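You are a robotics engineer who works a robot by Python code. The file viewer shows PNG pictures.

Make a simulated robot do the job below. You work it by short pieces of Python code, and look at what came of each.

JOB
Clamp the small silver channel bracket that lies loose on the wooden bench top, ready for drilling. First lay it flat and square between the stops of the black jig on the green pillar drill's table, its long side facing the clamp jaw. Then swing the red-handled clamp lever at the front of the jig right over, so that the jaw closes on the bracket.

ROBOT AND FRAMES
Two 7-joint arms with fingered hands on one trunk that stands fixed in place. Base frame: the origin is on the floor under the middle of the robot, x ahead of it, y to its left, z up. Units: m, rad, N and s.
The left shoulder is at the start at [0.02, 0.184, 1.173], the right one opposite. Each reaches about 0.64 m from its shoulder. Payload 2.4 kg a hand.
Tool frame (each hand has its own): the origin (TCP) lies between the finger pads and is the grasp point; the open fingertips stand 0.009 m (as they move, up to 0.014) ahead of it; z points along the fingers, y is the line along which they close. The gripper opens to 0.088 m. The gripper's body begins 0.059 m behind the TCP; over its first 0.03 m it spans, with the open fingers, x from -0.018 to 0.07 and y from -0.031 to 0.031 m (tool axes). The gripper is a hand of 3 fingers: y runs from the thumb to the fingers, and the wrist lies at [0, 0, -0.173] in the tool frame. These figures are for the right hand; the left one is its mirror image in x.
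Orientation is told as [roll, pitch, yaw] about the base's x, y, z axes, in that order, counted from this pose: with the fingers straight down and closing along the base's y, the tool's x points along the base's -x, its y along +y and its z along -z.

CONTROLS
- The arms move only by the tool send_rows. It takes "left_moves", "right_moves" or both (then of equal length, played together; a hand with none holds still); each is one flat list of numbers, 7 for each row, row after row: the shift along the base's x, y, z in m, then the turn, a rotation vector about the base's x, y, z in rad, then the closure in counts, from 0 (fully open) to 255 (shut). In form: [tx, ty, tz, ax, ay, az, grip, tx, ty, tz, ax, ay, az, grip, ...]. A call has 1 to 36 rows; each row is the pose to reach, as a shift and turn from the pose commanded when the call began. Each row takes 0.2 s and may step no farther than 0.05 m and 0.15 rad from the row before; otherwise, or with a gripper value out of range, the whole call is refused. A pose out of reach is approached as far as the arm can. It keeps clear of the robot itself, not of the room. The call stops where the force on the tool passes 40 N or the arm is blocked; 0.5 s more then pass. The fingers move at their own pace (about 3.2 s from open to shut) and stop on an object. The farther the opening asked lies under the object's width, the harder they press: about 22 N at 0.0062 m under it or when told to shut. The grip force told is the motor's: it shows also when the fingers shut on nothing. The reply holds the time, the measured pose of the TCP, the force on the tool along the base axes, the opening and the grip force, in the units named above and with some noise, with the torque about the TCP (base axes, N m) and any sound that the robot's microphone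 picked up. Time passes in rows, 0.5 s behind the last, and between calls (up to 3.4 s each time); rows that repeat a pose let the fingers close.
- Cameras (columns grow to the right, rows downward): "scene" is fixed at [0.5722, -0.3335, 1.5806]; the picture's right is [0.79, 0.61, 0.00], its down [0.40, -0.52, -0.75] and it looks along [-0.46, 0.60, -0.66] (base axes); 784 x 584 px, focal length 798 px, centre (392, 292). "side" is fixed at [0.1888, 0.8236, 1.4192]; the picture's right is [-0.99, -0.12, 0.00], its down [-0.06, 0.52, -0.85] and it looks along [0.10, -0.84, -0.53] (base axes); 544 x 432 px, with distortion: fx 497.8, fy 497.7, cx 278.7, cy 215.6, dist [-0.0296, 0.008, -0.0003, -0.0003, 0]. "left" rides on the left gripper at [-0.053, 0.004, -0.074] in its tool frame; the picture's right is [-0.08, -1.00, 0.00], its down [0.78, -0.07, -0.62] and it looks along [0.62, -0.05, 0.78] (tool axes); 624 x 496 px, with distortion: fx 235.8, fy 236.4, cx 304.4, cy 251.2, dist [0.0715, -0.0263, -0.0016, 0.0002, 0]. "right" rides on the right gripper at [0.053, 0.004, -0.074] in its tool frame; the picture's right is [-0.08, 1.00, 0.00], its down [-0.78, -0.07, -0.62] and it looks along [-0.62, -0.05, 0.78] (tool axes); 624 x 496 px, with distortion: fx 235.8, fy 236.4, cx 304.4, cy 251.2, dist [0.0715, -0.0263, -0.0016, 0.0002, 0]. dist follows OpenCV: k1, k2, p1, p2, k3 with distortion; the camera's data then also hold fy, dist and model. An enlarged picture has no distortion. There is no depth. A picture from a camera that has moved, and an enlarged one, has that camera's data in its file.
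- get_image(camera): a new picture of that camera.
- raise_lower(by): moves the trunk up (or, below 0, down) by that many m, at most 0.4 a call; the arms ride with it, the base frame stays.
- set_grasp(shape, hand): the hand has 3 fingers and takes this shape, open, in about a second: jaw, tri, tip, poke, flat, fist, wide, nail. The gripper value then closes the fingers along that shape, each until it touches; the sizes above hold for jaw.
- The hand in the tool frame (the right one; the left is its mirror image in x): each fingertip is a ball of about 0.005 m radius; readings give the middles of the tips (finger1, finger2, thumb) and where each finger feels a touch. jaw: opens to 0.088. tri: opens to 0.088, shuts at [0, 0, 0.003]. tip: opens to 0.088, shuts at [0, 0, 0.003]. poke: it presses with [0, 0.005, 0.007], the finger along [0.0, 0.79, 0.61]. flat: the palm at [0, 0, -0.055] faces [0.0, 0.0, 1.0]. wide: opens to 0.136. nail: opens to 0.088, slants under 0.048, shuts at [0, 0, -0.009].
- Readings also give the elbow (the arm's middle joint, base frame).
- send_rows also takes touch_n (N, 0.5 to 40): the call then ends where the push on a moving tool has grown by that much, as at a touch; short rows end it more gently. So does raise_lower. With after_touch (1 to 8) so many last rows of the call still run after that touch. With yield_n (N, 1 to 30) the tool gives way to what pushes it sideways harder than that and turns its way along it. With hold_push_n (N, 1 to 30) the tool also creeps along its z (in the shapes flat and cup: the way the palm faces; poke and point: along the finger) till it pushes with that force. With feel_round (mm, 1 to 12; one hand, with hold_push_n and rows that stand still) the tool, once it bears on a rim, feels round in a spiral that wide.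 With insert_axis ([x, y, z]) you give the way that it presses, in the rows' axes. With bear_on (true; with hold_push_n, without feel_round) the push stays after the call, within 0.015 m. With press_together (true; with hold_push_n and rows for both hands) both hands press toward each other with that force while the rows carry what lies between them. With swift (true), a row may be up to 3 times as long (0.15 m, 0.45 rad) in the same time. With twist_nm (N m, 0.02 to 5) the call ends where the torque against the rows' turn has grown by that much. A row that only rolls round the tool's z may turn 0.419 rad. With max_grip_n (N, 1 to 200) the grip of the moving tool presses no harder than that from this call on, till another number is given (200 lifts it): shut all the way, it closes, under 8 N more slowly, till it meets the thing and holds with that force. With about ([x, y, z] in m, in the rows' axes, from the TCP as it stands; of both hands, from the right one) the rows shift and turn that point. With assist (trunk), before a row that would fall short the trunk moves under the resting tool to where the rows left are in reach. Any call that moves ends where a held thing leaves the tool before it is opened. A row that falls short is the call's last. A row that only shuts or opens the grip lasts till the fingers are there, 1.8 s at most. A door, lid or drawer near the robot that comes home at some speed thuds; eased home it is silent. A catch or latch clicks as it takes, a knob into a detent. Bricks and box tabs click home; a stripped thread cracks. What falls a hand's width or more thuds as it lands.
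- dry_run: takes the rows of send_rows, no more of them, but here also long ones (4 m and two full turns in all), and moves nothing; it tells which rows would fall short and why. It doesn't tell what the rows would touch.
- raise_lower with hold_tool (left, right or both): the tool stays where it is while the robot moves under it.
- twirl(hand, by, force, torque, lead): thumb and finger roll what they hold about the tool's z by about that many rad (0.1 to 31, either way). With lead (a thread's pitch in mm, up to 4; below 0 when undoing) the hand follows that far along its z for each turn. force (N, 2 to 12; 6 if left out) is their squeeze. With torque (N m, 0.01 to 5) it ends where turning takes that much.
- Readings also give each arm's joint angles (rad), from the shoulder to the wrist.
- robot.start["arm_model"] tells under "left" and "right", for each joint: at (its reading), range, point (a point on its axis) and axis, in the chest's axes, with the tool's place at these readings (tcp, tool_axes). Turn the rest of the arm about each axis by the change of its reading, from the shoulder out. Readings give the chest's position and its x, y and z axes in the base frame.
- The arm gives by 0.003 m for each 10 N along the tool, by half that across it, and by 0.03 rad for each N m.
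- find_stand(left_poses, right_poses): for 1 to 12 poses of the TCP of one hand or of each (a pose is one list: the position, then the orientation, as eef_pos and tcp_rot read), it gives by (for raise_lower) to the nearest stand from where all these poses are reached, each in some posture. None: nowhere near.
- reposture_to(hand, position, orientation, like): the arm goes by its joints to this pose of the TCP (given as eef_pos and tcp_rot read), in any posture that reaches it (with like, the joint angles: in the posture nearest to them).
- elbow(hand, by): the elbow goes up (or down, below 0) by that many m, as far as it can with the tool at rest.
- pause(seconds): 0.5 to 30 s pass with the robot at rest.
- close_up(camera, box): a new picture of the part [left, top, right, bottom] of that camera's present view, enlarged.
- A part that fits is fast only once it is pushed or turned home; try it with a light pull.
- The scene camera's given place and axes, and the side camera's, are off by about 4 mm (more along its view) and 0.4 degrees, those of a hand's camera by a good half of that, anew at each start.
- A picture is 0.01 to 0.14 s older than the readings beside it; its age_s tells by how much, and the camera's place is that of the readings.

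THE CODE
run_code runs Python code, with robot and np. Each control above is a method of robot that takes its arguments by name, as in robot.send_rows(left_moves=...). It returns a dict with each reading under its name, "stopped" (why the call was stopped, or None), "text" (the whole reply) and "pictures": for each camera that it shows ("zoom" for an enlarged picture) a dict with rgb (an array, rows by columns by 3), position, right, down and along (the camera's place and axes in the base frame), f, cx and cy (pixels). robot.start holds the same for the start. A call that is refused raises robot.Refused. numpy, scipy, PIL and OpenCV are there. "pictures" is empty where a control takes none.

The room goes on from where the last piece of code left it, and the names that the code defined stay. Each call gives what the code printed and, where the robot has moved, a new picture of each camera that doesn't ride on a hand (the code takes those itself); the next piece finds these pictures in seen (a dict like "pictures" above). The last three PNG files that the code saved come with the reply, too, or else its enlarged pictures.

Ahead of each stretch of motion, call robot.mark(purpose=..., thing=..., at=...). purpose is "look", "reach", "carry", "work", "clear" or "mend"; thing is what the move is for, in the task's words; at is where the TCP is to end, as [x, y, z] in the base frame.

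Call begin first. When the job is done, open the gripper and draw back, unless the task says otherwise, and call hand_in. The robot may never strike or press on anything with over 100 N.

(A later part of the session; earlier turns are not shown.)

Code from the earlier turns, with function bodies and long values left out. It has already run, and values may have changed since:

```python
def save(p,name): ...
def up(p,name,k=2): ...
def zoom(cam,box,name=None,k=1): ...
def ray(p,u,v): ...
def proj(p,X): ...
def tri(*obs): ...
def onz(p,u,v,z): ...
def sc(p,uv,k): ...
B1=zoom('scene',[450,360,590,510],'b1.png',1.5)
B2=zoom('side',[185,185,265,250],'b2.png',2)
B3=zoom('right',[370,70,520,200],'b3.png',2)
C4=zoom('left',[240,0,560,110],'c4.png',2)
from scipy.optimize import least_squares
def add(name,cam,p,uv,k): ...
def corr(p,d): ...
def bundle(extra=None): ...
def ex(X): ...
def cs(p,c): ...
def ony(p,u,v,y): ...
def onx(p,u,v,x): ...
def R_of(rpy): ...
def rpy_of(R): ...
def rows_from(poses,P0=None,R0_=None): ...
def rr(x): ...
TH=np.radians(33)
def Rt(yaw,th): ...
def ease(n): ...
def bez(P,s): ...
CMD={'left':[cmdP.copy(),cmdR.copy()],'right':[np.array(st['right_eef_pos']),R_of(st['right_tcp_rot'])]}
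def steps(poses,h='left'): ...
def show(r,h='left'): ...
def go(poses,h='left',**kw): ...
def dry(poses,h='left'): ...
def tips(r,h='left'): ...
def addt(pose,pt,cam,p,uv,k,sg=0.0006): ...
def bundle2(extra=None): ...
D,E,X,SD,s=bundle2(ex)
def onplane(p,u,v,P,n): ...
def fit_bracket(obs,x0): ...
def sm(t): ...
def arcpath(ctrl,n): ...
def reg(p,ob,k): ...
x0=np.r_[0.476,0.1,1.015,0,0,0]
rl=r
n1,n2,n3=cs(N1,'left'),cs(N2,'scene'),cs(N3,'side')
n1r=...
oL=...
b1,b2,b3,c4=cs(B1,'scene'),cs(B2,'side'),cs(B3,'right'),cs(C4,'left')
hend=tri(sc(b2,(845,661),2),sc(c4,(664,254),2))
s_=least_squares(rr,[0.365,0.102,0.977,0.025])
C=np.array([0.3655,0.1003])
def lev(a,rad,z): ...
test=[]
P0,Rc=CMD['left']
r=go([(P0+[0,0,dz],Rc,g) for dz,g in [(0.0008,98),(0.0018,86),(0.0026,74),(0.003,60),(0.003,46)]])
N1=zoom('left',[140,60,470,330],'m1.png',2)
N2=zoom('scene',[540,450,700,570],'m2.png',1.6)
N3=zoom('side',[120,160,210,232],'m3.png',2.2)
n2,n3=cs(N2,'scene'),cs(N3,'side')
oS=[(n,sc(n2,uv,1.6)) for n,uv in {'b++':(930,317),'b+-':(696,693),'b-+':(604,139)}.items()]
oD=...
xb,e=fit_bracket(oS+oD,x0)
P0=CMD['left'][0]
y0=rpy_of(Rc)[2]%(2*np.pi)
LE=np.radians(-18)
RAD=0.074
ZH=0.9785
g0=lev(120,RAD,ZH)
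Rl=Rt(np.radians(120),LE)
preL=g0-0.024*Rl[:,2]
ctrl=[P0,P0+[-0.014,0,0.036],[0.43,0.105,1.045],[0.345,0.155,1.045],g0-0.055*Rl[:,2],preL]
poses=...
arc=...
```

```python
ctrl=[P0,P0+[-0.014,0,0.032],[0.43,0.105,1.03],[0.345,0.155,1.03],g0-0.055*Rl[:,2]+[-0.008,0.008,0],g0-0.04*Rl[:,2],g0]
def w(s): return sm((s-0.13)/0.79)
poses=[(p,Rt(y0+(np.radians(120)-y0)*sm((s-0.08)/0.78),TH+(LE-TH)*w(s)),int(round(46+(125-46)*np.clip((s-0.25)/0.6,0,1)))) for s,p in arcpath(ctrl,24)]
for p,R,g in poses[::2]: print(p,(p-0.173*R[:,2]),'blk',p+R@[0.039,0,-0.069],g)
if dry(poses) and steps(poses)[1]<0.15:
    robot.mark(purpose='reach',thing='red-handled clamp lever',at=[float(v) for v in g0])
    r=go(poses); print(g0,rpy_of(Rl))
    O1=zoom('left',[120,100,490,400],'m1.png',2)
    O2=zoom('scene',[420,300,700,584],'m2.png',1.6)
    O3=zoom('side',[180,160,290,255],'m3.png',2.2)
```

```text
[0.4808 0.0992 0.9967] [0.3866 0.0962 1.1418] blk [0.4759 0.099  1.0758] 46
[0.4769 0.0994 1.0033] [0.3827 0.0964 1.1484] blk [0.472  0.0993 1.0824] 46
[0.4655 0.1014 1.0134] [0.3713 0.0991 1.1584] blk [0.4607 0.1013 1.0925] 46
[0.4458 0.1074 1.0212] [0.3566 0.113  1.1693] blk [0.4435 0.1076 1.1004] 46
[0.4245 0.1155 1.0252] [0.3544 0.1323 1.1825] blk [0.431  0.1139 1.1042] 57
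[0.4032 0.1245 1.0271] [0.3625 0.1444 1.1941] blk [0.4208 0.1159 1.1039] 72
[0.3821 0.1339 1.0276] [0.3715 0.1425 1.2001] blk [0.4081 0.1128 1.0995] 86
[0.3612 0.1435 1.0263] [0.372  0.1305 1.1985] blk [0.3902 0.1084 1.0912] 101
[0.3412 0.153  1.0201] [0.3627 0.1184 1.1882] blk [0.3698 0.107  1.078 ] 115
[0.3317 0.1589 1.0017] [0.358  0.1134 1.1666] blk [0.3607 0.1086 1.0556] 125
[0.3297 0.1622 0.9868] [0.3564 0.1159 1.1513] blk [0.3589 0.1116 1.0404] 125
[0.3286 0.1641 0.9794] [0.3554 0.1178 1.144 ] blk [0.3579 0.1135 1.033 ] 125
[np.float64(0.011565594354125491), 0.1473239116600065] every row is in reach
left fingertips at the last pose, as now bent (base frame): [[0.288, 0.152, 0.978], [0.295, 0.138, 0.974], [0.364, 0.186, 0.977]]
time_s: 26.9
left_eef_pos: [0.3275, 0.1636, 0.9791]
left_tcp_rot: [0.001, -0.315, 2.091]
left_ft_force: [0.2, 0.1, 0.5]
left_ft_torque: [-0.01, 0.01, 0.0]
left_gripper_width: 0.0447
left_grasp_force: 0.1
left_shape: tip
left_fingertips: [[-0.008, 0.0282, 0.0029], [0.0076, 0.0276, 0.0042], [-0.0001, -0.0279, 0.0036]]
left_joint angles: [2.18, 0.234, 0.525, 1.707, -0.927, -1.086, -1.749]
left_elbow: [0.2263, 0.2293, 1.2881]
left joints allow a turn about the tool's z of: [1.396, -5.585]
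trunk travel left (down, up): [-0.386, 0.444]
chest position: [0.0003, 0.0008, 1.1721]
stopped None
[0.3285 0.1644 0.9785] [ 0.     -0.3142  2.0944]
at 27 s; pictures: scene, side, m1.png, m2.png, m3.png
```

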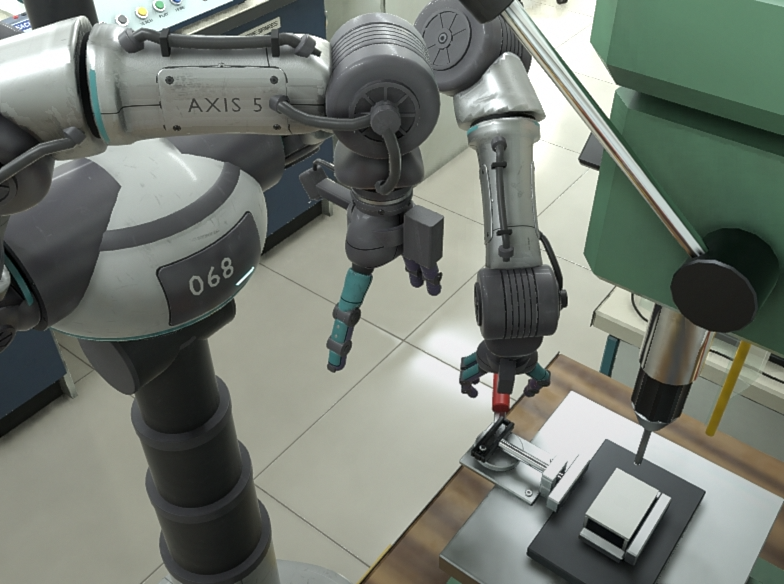

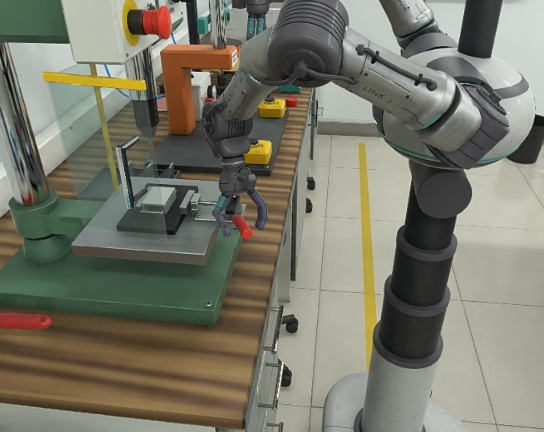

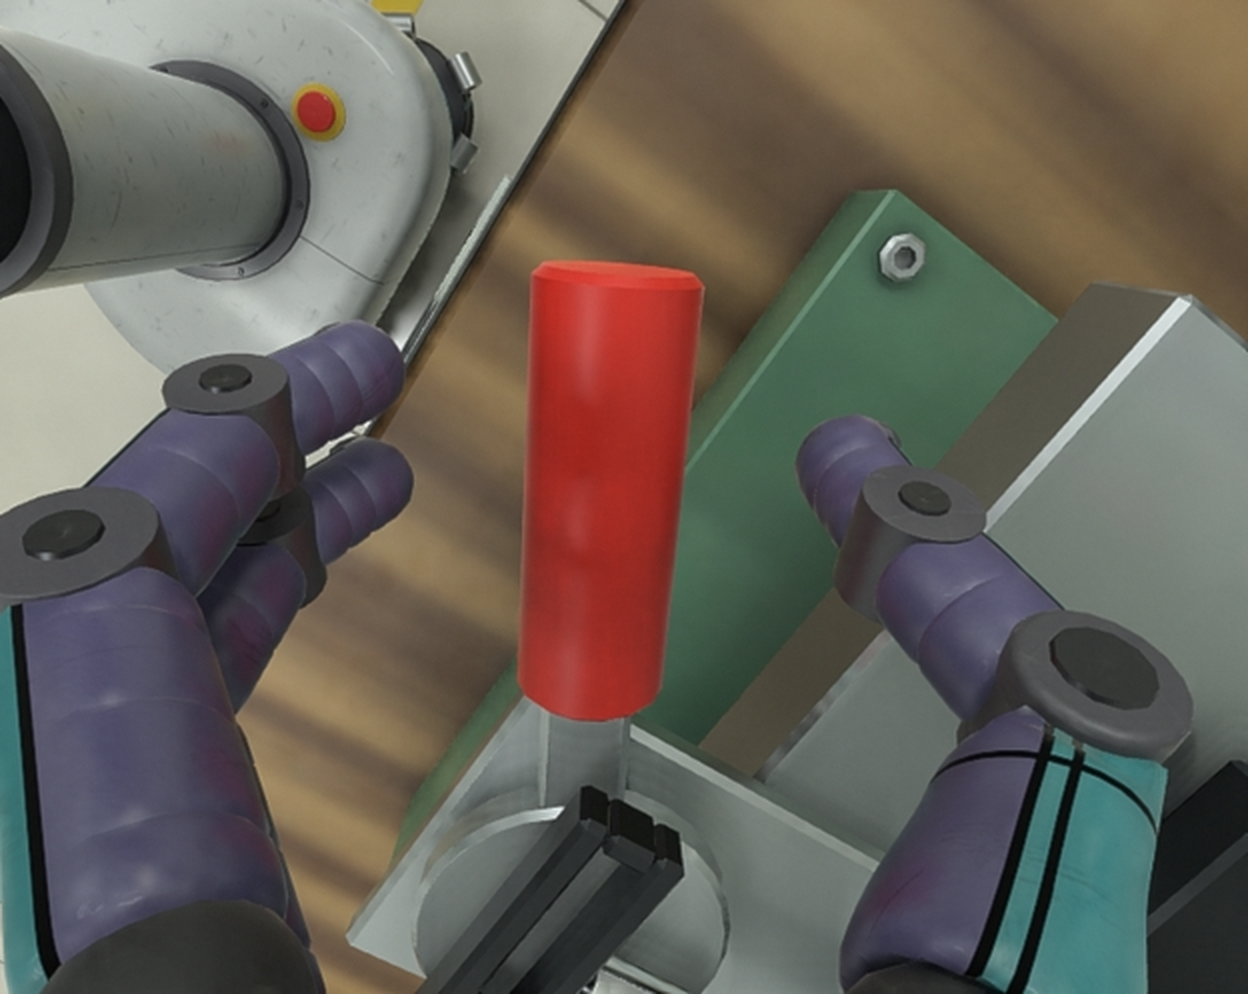

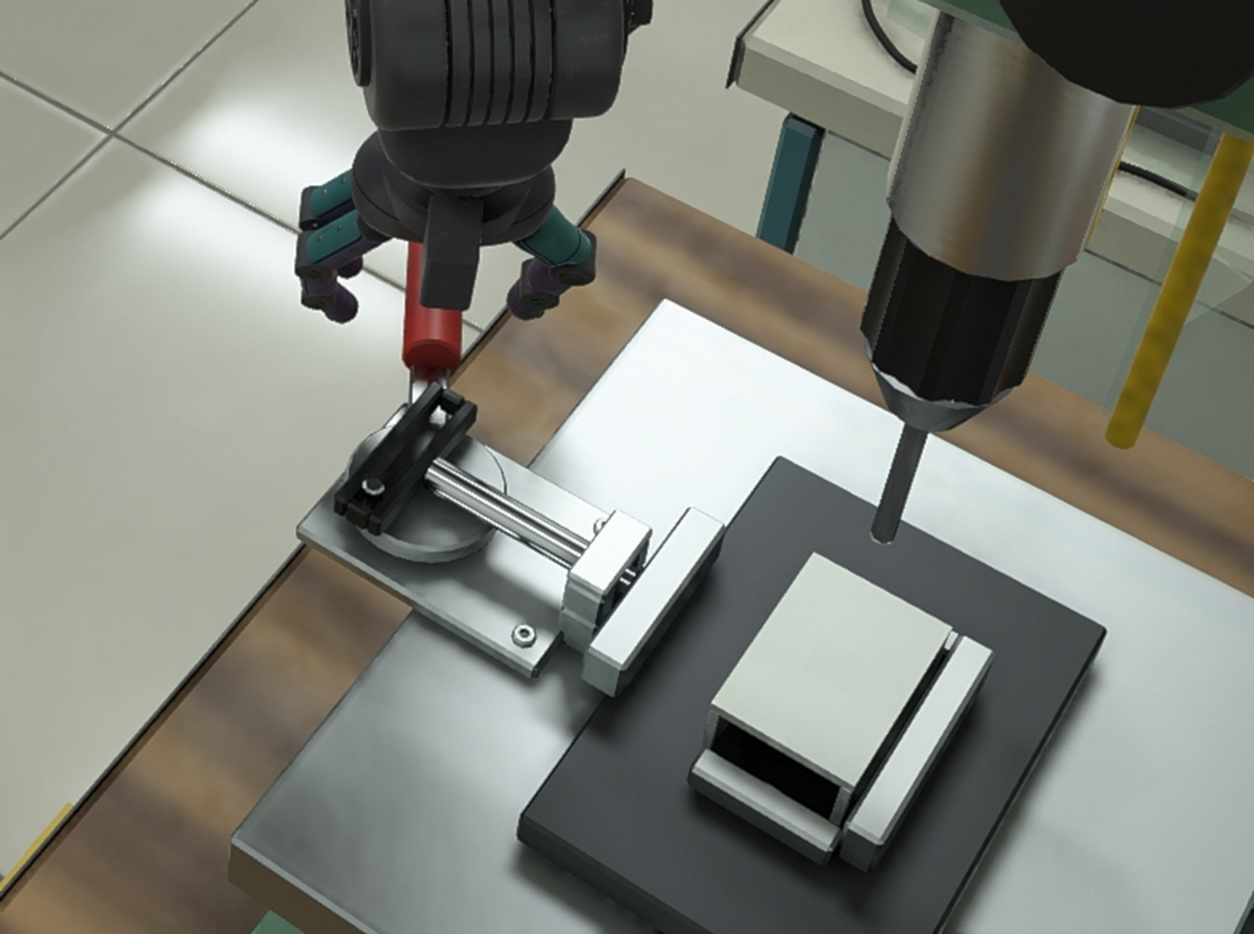

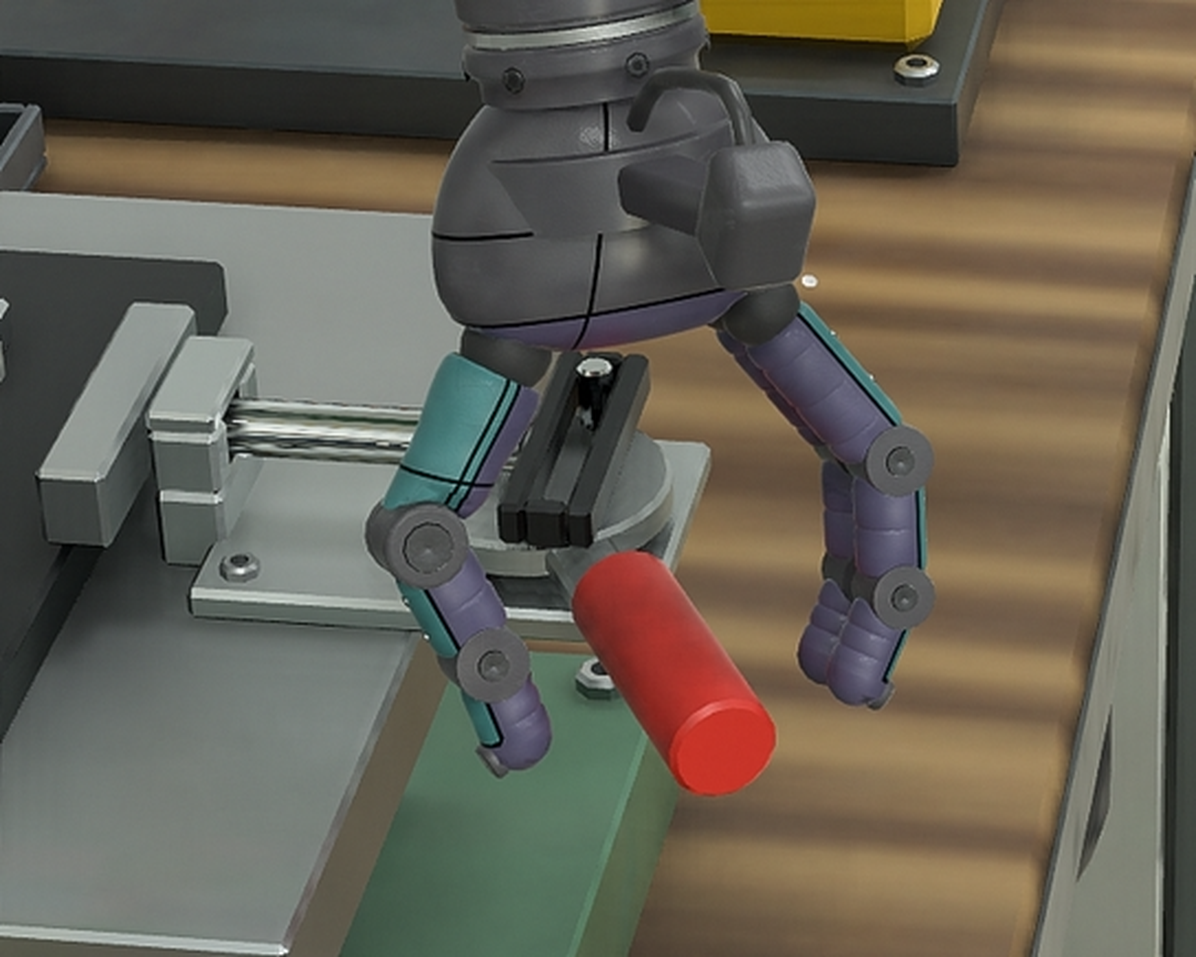

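```python
GL=228
r=go([(g0,Rl,GL)],max_grip_n=12)
if r['left_grasp_force']>3 and np.linalg.norm(r['left_ft_force'])<10:
    robot.mark(purpose='work',thing='red-handled clamp lever',at=[float(v) for v in lev(240,RAD,ZH)])
    angs=120+np.cumsum([1,2,3]+[4]*16+[3,2])
    poses=[(lev(a,RAD,ZH),Rt(np.radians(a),LE),GL) for a in angs]
    r=go(poses,touch_n=15); print(angs[-1],poses[-1][0])
O1=zoom('left',[120,100,490,400],'m1.png',2)
O2=zoom('scene',[380,320,700,584],'m2.png',1.6)
O3=zoom('side',[125,150,295,255],'m3.png',2.2)
```

```text
time_s: 28.6
left_eef_pos: [0.3275, 0.1636, 0.9789]
left_tcp_rot: [0.001, -0.315, 2.091]
left_ft_force: [-0.1, 0.4, 0.2]
left_mean force: [0.17, 0.15, 0.01]
left_ft_torque: [-0.02, 0.0, -0.01]
left_gripper_width: 0.0154
left_grasp_force: 11.7
left_shape: tip
left_fingertips: [[-0.0077, 0.0114, 0.0034], [0.0079, 0.0106, 0.003], [0.0002, -0.0119, 0.0017]]
left_touch: [[-0.008, 0.008, 0.0028], [0.0068, 0.0088, 0.0024], [0.0005, -0.0078, 0.0017]]
left_joint angles: [2.18, 0.234, 0.525, 1.707, -0.927, -1.086, -1.749]
left_elbow: [0.2263, 0.2293, 1.2881]
left joints allow a turn about the tool's z of: [1.396, -5.585]
trunk travel left (down, up): [-0.386, 0.444]
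chest position: [0.0004, 0.0008, 1.1721]
stopped None
time_s: 33.3
left_eef_pos: [0.294, 0.0815, 0.9796]
left_tcp_rot: [-0.01, -0.318, -2.88]
left_ft_force: [-0.7, 1.0, -0.3]
left_ft_torque: [0.0, -0.01, 0.0]
left_gripper_width: 0.0146
left_grasp_force: 11.6
left_shape: tip
left_fingertips: [[-0.008, 0.0113, 0.003], [0.0079, 0.0106, 0.003], [0.0002, -0.0119, 0.0017]]
left_touch: [[-0.0078, 0.0078, 0.003], [0.0066, 0.0075, 0.0015], [-0.0001, -0.0081, 0.0019]]
left_joint angles: [2.211, 0.115, 0.497, 1.721, -0.384, -0.909, -0.726]
left_elbow: [0.224, 0.1972, 1.2969]
left joints allow a turn about the tool's z of: [2.793, -4.363]
trunk travel left (down, up): [-0.386, 0.444]
chest position: [0.0002, 0.0008, 1.1721]
stopped None
195 [0.294  0.0811 0.9785]
at 33 s; pictures: scene, side, m1.png, m2.png, m3.png
```

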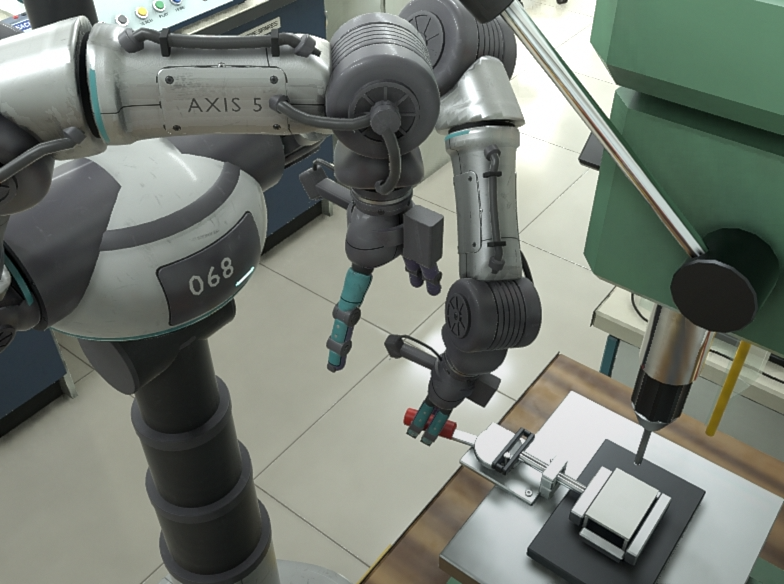

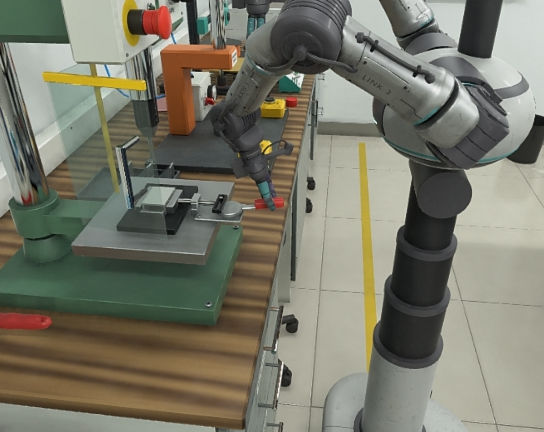

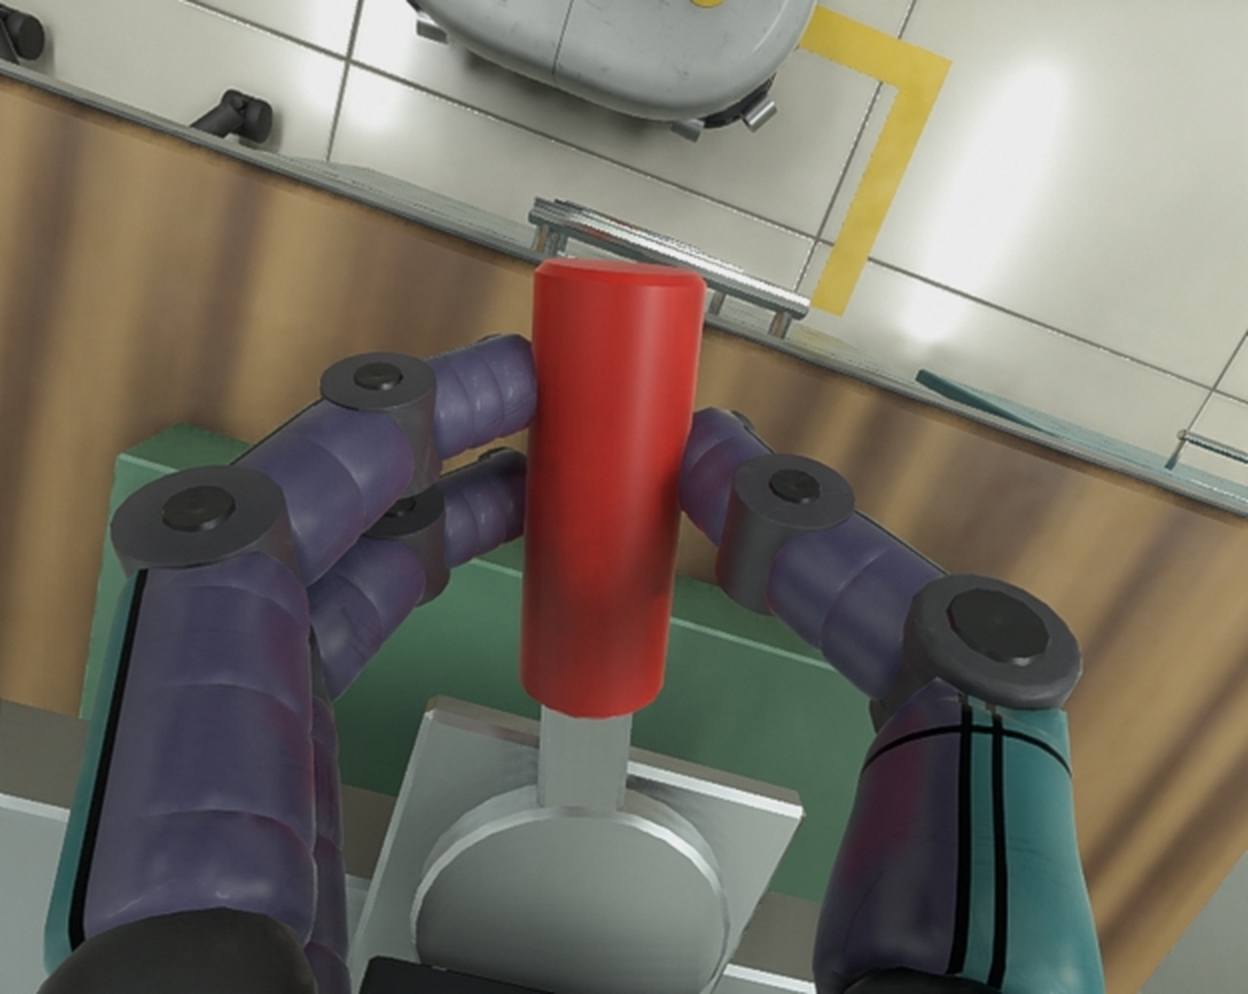

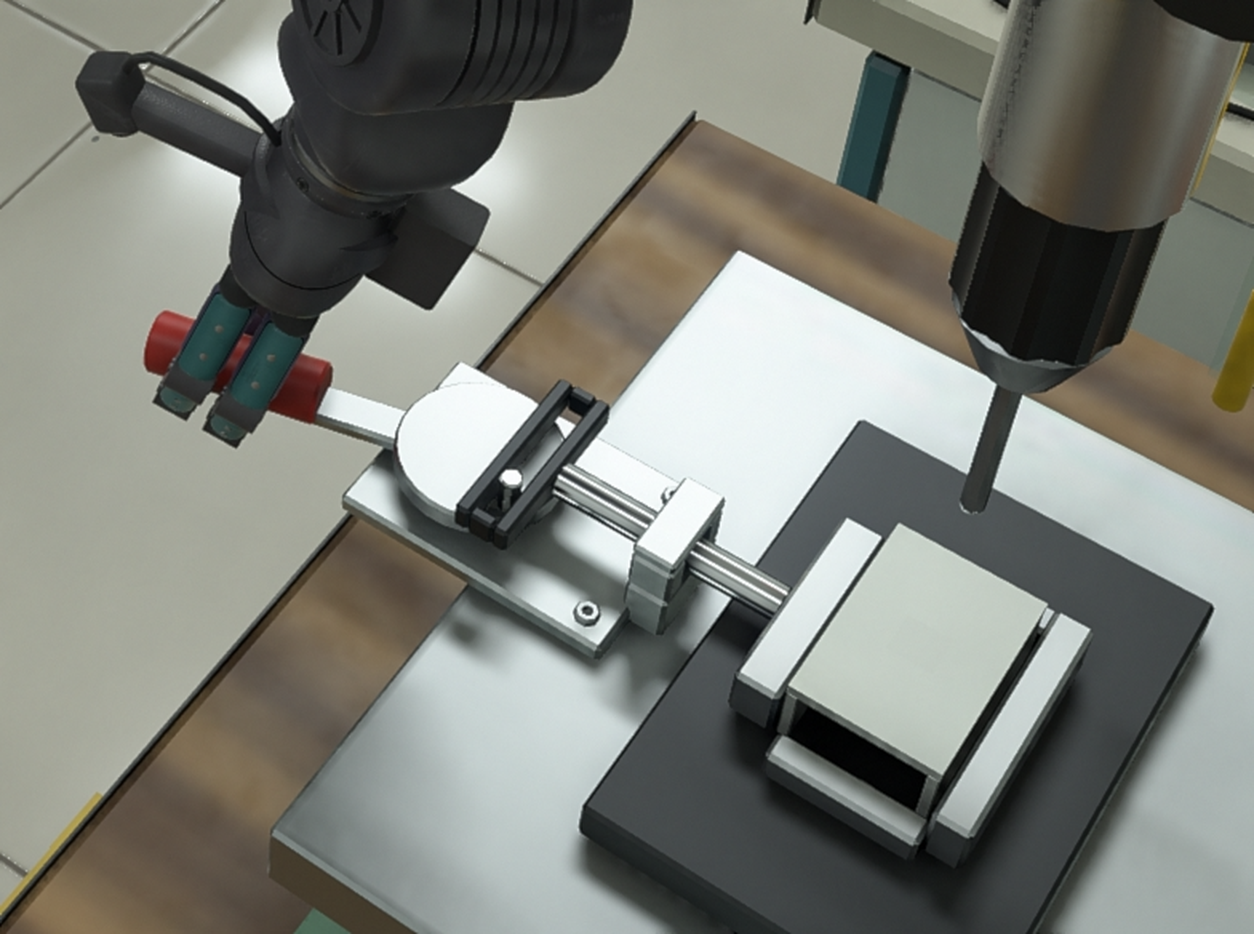

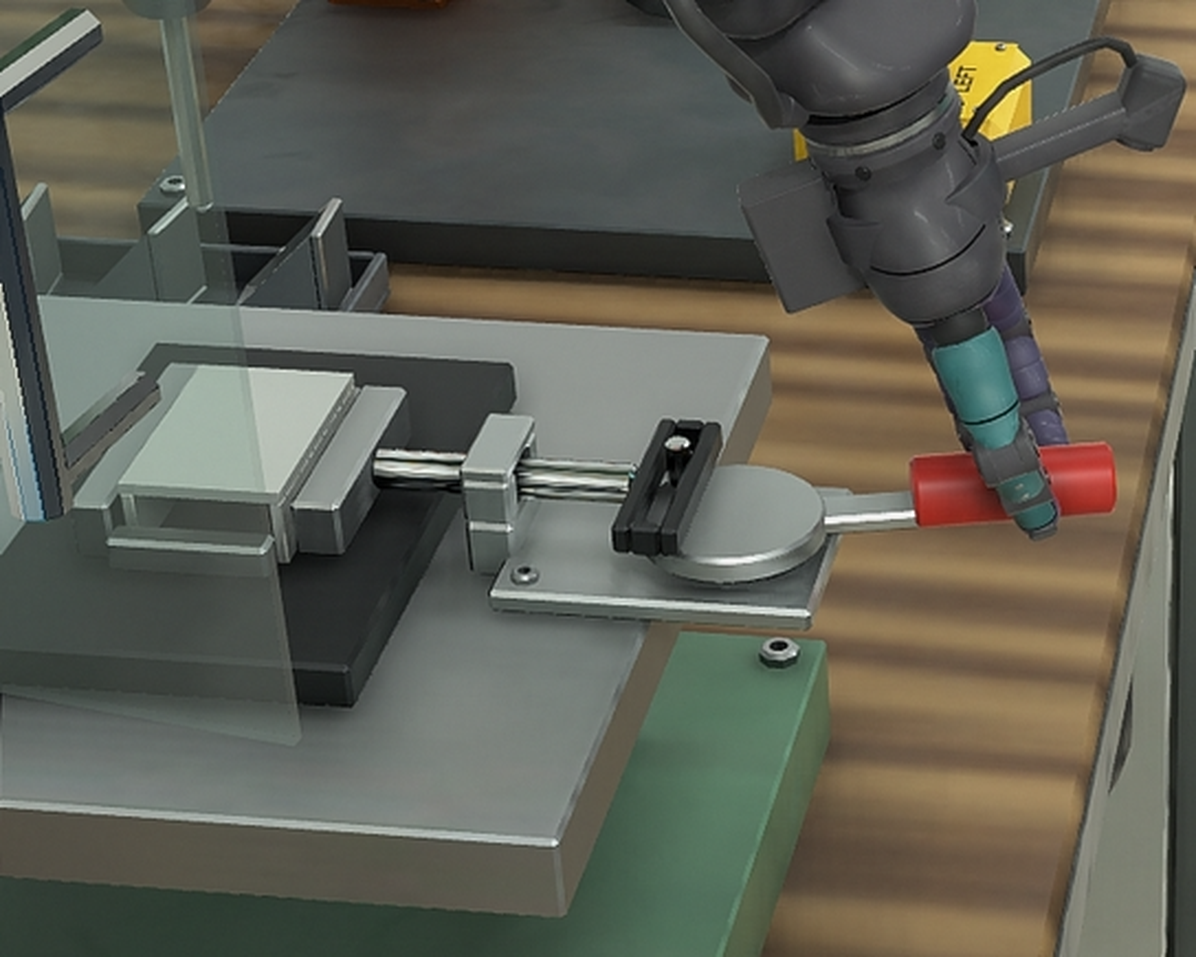

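```python
angs=195+np.cumsum([2,3]+[4]*6+[3,3,2,2,2]+[1.5]*9)
poses=[(lev(a,RAD,ZH),Rt(np.radians(a),LE),GL) for a in angs]
r=go(poses,touch_n=10); print(angs)
def lang(r): p=np.array(r['left_eef_pos']); return np.degrees(np.arctan2(p[1]-C[1],p[0]-C[0]))%360
print(lang(r))
O1=zoom('right',[290,70,470,270],'m1.png',2)
O2=zoom('scene',[400,370,700,584],'m2.png',1.6)
O3=zoom('side',[125,150,295,255],'m3.png',2.2)
```

```text
time_s: 38.2
left_eef_pos: [0.3321, 0.0358, 0.9787]
left_tcp_rot: [-0.021, -0.318, -1.982]
left_ft_force: [-5.7, 3.5, 1.7]
left_ft_torque: [-0.02, -0.02, -0.06]
left_gripper_width: 0.0159
left_grasp_force: 12.3
left_shape: tip
left_fingertips: [[-0.0076, 0.0084, 0.0025], [0.008, 0.009, 0.0024], [0.0004, -0.0153, 0.0023]]
left_touch: [[-0.0072, 0.0047, 0.0007], [0.0084, 0.0059, 0.0019], [0.0002, -0.0125, 0.0027]]
left_joint angles: [2.218, -0.002, 0.421, 1.634, -0.03, -0.698, -0.115]
left_elbow: [0.2244, 0.1726, 1.2975]
left joints allow a turn about the tool's z of: [3.665, -3.665]
trunk travel left (down, up): [-0.386, 0.444]
chest position: [-0.0007, 0.0014, 1.1724]
stopped in row 22 (left hand): the force on the tool changed by as much as was asked; the commanded pose now lies on the row's line, as far along as the tool got
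stopped stopped in row 22 (left hand): the force on the tool changed by as much as was asked; the commanded pose now lies on the row's line, as far along as the tool got
[197.  200.  204.  208.  212.  216.  220.  224.  227.  230.  232.  234.  236.  237.5 239.  240.5 242.  243.5 245.  246.5 248.  249.5]
242.62354806435582
at 38 s; pictures: scene, side, m1.png, m2.png, m3.png
```

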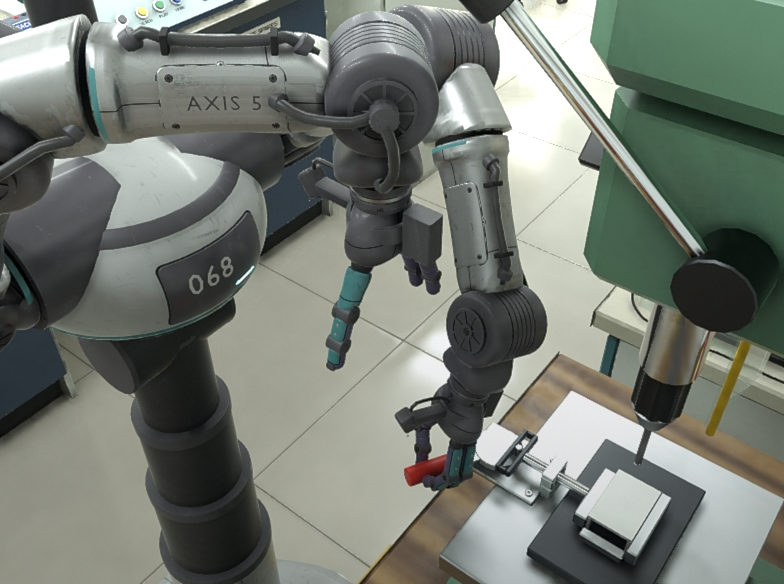

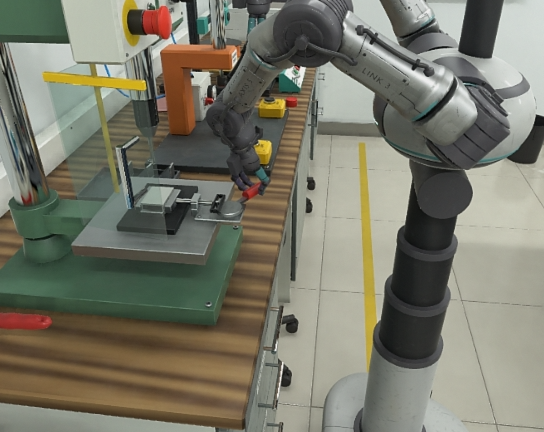

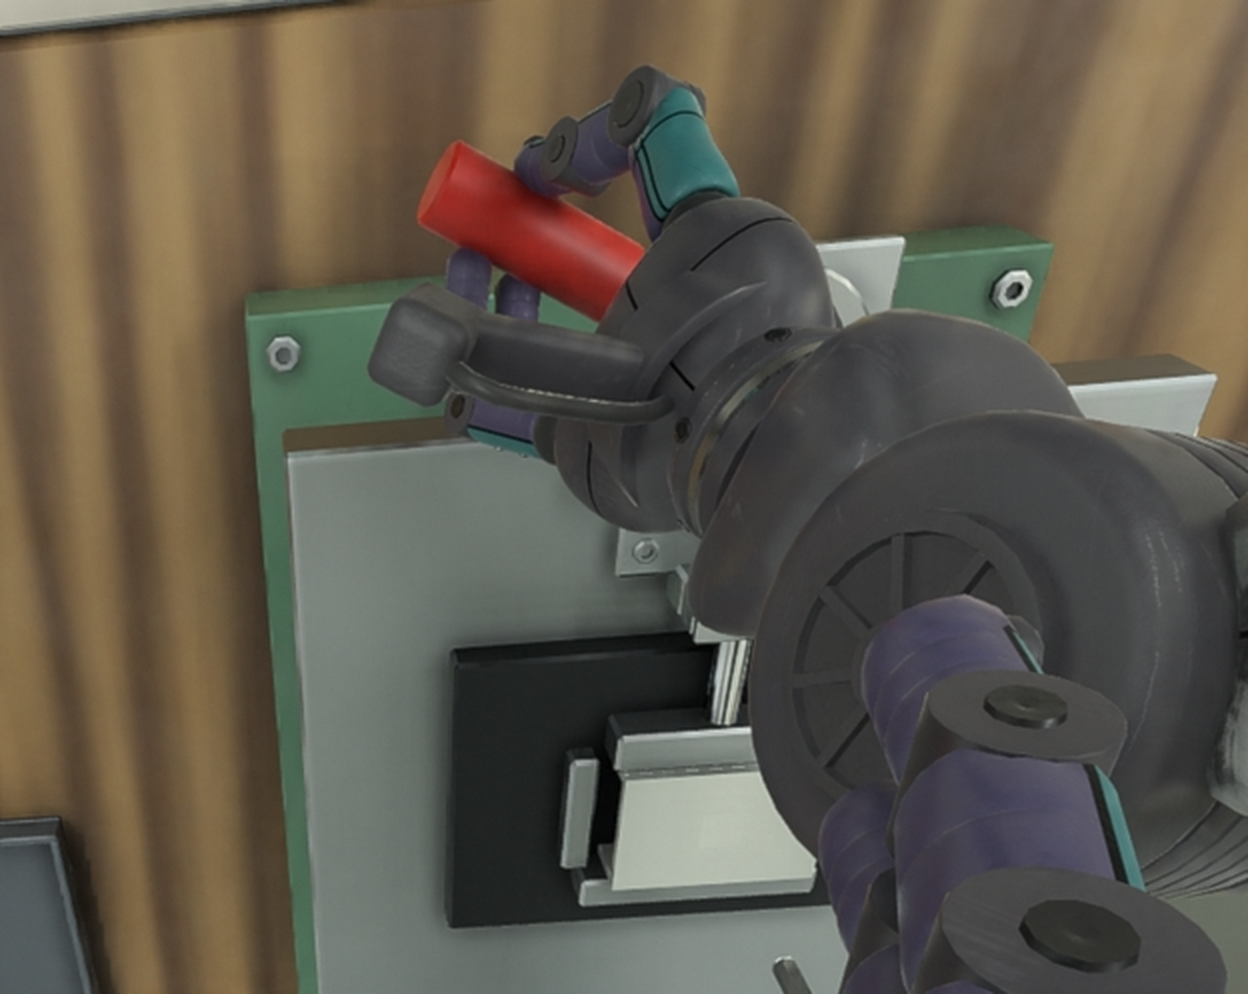

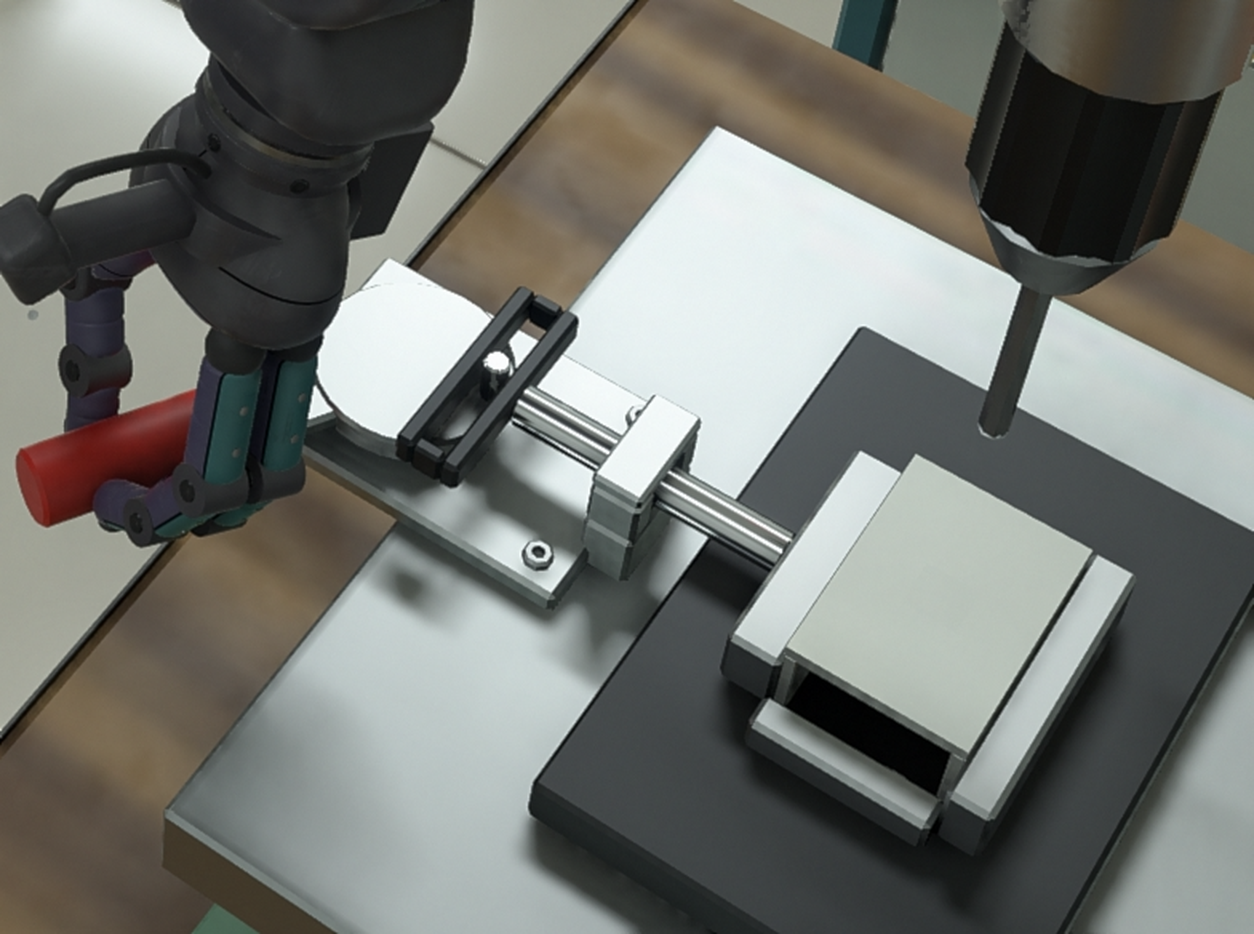

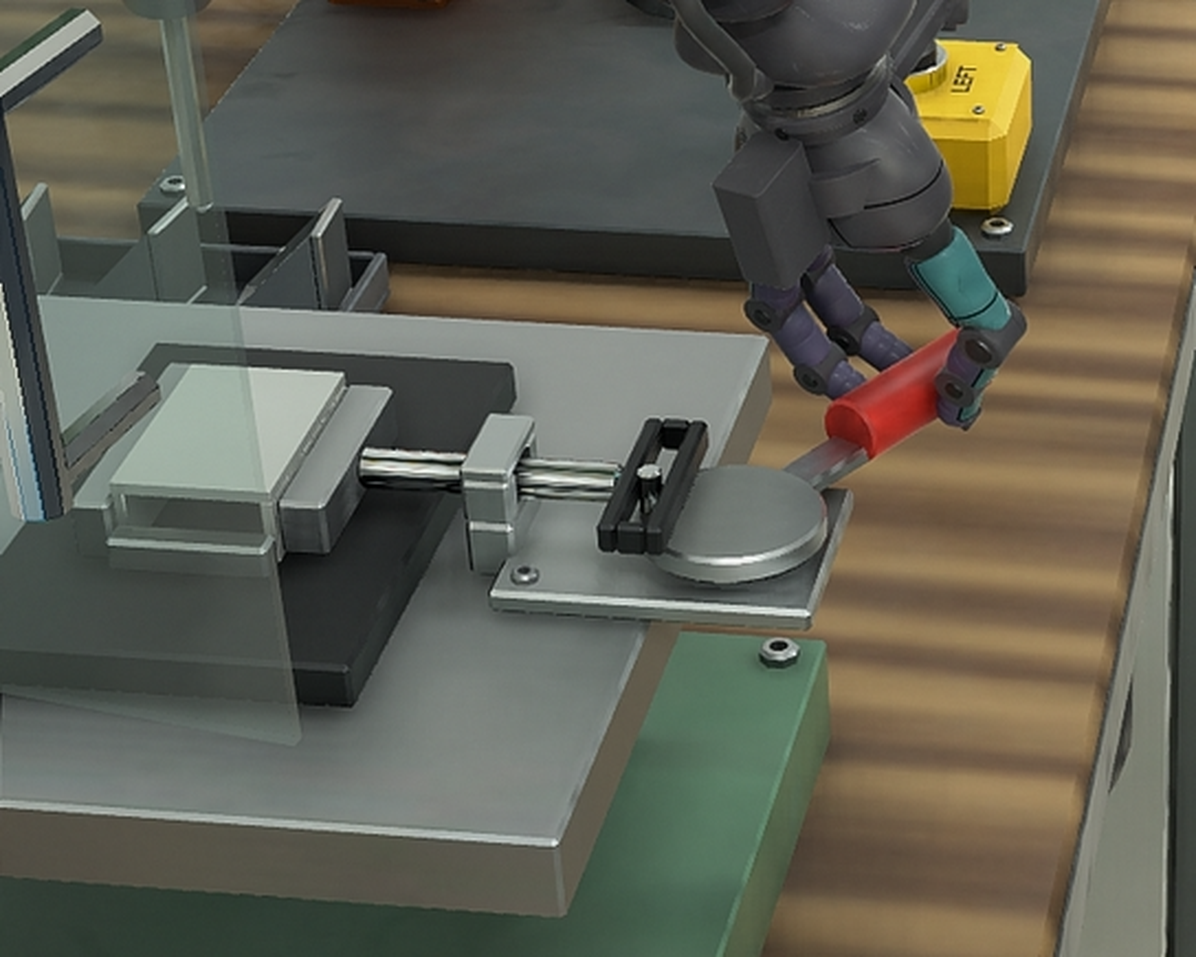

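```python
o2,o3=cs(O2,'scene'),cs(O3,'side')
pin=tri(sc(o2,(497,362),1.6),sc(o3,(650,471),2.2)); print(pin)
for p in (X['pin'],pin[0]): print(np.degrees(np.arctan2(p[1]-C[1],p[0]-C[0])),np.linalg.norm(p[:2]-C))
he=onz(*sc(o2,(33,488),1.6),0.9795); print('lever angle',np.degrees(np.arctan2(he[1]-C[1],he[0]-C[0]))%360)
oS=[(n,sc(o2,uv,1.6)) for n,uv in {'b++':(1094,551),'b+-':(966,750),'b-+':(917,454),'b--':(785,649)}.items()]
oD=[(n,sc(o3,uv,2.2)) for n,uv in {'b+-':(188,363),'b++':(109,483),'b--':(343,372),'b-+':(272,493)}.items()]
xb,e=fit_bracket(oS+oD,x0); print('bracket',xb[:3],np.degrees(xb[3:]),e)
CMD['left']=[lev(246.5,RAD,ZH),Rt(np.radians(246.5),LE)]
rel=[(lev(a,RAD,ZH),Rt(np.radians(a),LE),g) for a,g in [(245.5,212),(244.5,196),(243.5,180),(242.5,164),(242,148)]]
P0=rel[-1][0]; Re=rel[-1][1]; fin=np.array([0.255,0.16,1.08])
ctrl=[P0,P0-0.04*Re[:,2],P0+[-0.005,0.04,0.06],fin]
poses=rel+[(p,Rt(np.radians(242-22*sm(s)),LE*(1-0.5*sm(s))),int(max(120,148-16*(i+1)))) for i,(s,p) in enumerate(arcpath(ctrl,12))]
for p,R,g in poses[4:]: print(p,(p-0.173*R[:,2]),g)
ok=dry(poses)
```

```text
(array([0.3843, 0.1031, 0.9893]), [0.0001, 0.0001])
-112.92403855907597 0.019419077637414326
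8.47114463301483 0.01900736699282674
lever angle 239.9759890521719
bracket [0.4898 0.1027 0.9946] [-0.1858 -0.7068 -0.0367] 2.254112871665498
[0.3308 0.035  0.9785] [0.3559 0.0822 1.143 ] 148
[0.3312 0.036  0.9818] [0.3563 0.0831 1.1463] 132
[0.3321 0.0397 0.9915] [0.3572 0.0864 1.1561] 120
[0.331  0.0484 1.0063] [0.3565 0.0932 1.1715] 120
[0.3257 0.0618 1.0212] [0.3516 0.103  1.1873] 120
[0.3175 0.0767 1.0333] [0.3434 0.1131 1.2004] 120
[0.3076 0.0918 1.0435] [0.333  0.1232 1.2117] 120
[0.2968 0.1071 1.0525] [0.3212 0.1336 1.2217] 120
[0.2853 0.1223 1.0609] [0.3084 0.1447 1.2309] 120
[0.2734 0.1375 1.0688] [0.2951 0.1567 1.2393] 120
[0.2633 0.15   1.0751] [0.2842 0.1678 1.2459] 120
[0.2571 0.1575 1.0788] [0.2778 0.1749 1.2496] 120
[0.255 0.16  1.08 ] [0.2757 0.1774 1.2509] 120
[np.float64(0.02080224996539488), 0.06800356644430061] every row is in reach
left fingertips at the last pose, as now bent (base frame): [[0.251, 0.15, 1.08], [0.264, 0.159, 1.077], [0.242, 0.173, 1.078]]
at 38 s; pictures: scene, side
```

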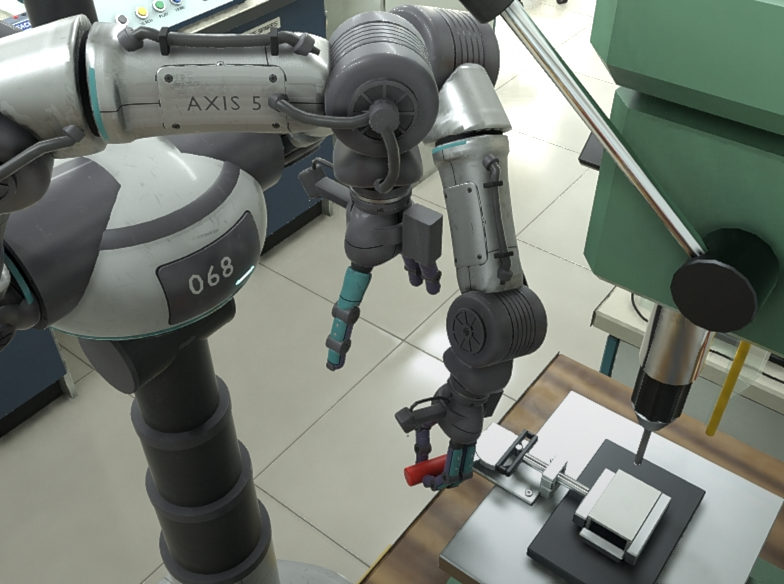

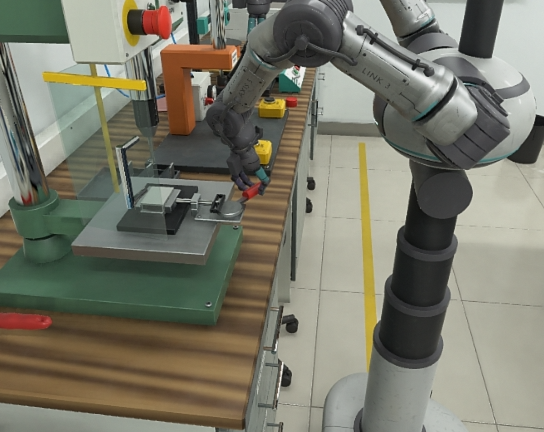

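```python
poses=rel+[(p,R,int(max(0,148-16*(i+1)))) for i,(p,R,g) in enumerate(poses[5:])]
robot.mark(purpose='clear',thing='red-handled clamp lever',at=[float(v) for v in fin])
r=go(poses)
Q1=zoom('right',[290,70,470,270],'m1.png',2)
Q2=zoom('scene',[400,370,700,584],'m2.png',1.6)
Q3=zoom('side',[125,150,295,255],'m3.png',2.2)
```

```text
time_s: 42.0
left_eef_pos: [0.2508, 0.1615, 1.08]
left_tcp_rot: [-0.018, -0.164, -2.447]
left_ft_force: [-0.2, -0.6, -0.1]
left_ft_torque: [-0.01, 0.01, -0.04]
left_gripper_width: 0.088
left_grasp_force: 0.2
left_shape: tip
left_fingertips: [[-0.0075, 0.0485, 0.0035], [0.0088, 0.0497, 0.0045], [-0.0005, -0.0501, 0.0026]]
left_joint angles: [2.833, 0.33, 0.248, 2.145, -0.344, -0.913, -0.471]
left_elbow: [0.1116, 0.2556, 1.3835]
left joints allow a turn about the tool's z of: [3.142, -4.363]
trunk travel left (down, up): [-0.386, 0.444]
chest position: [0.001, 0.0004, 1.1727]
stopped None
at 42 s; pictures: scene, side, m1.png, m2.png, m3.png
```

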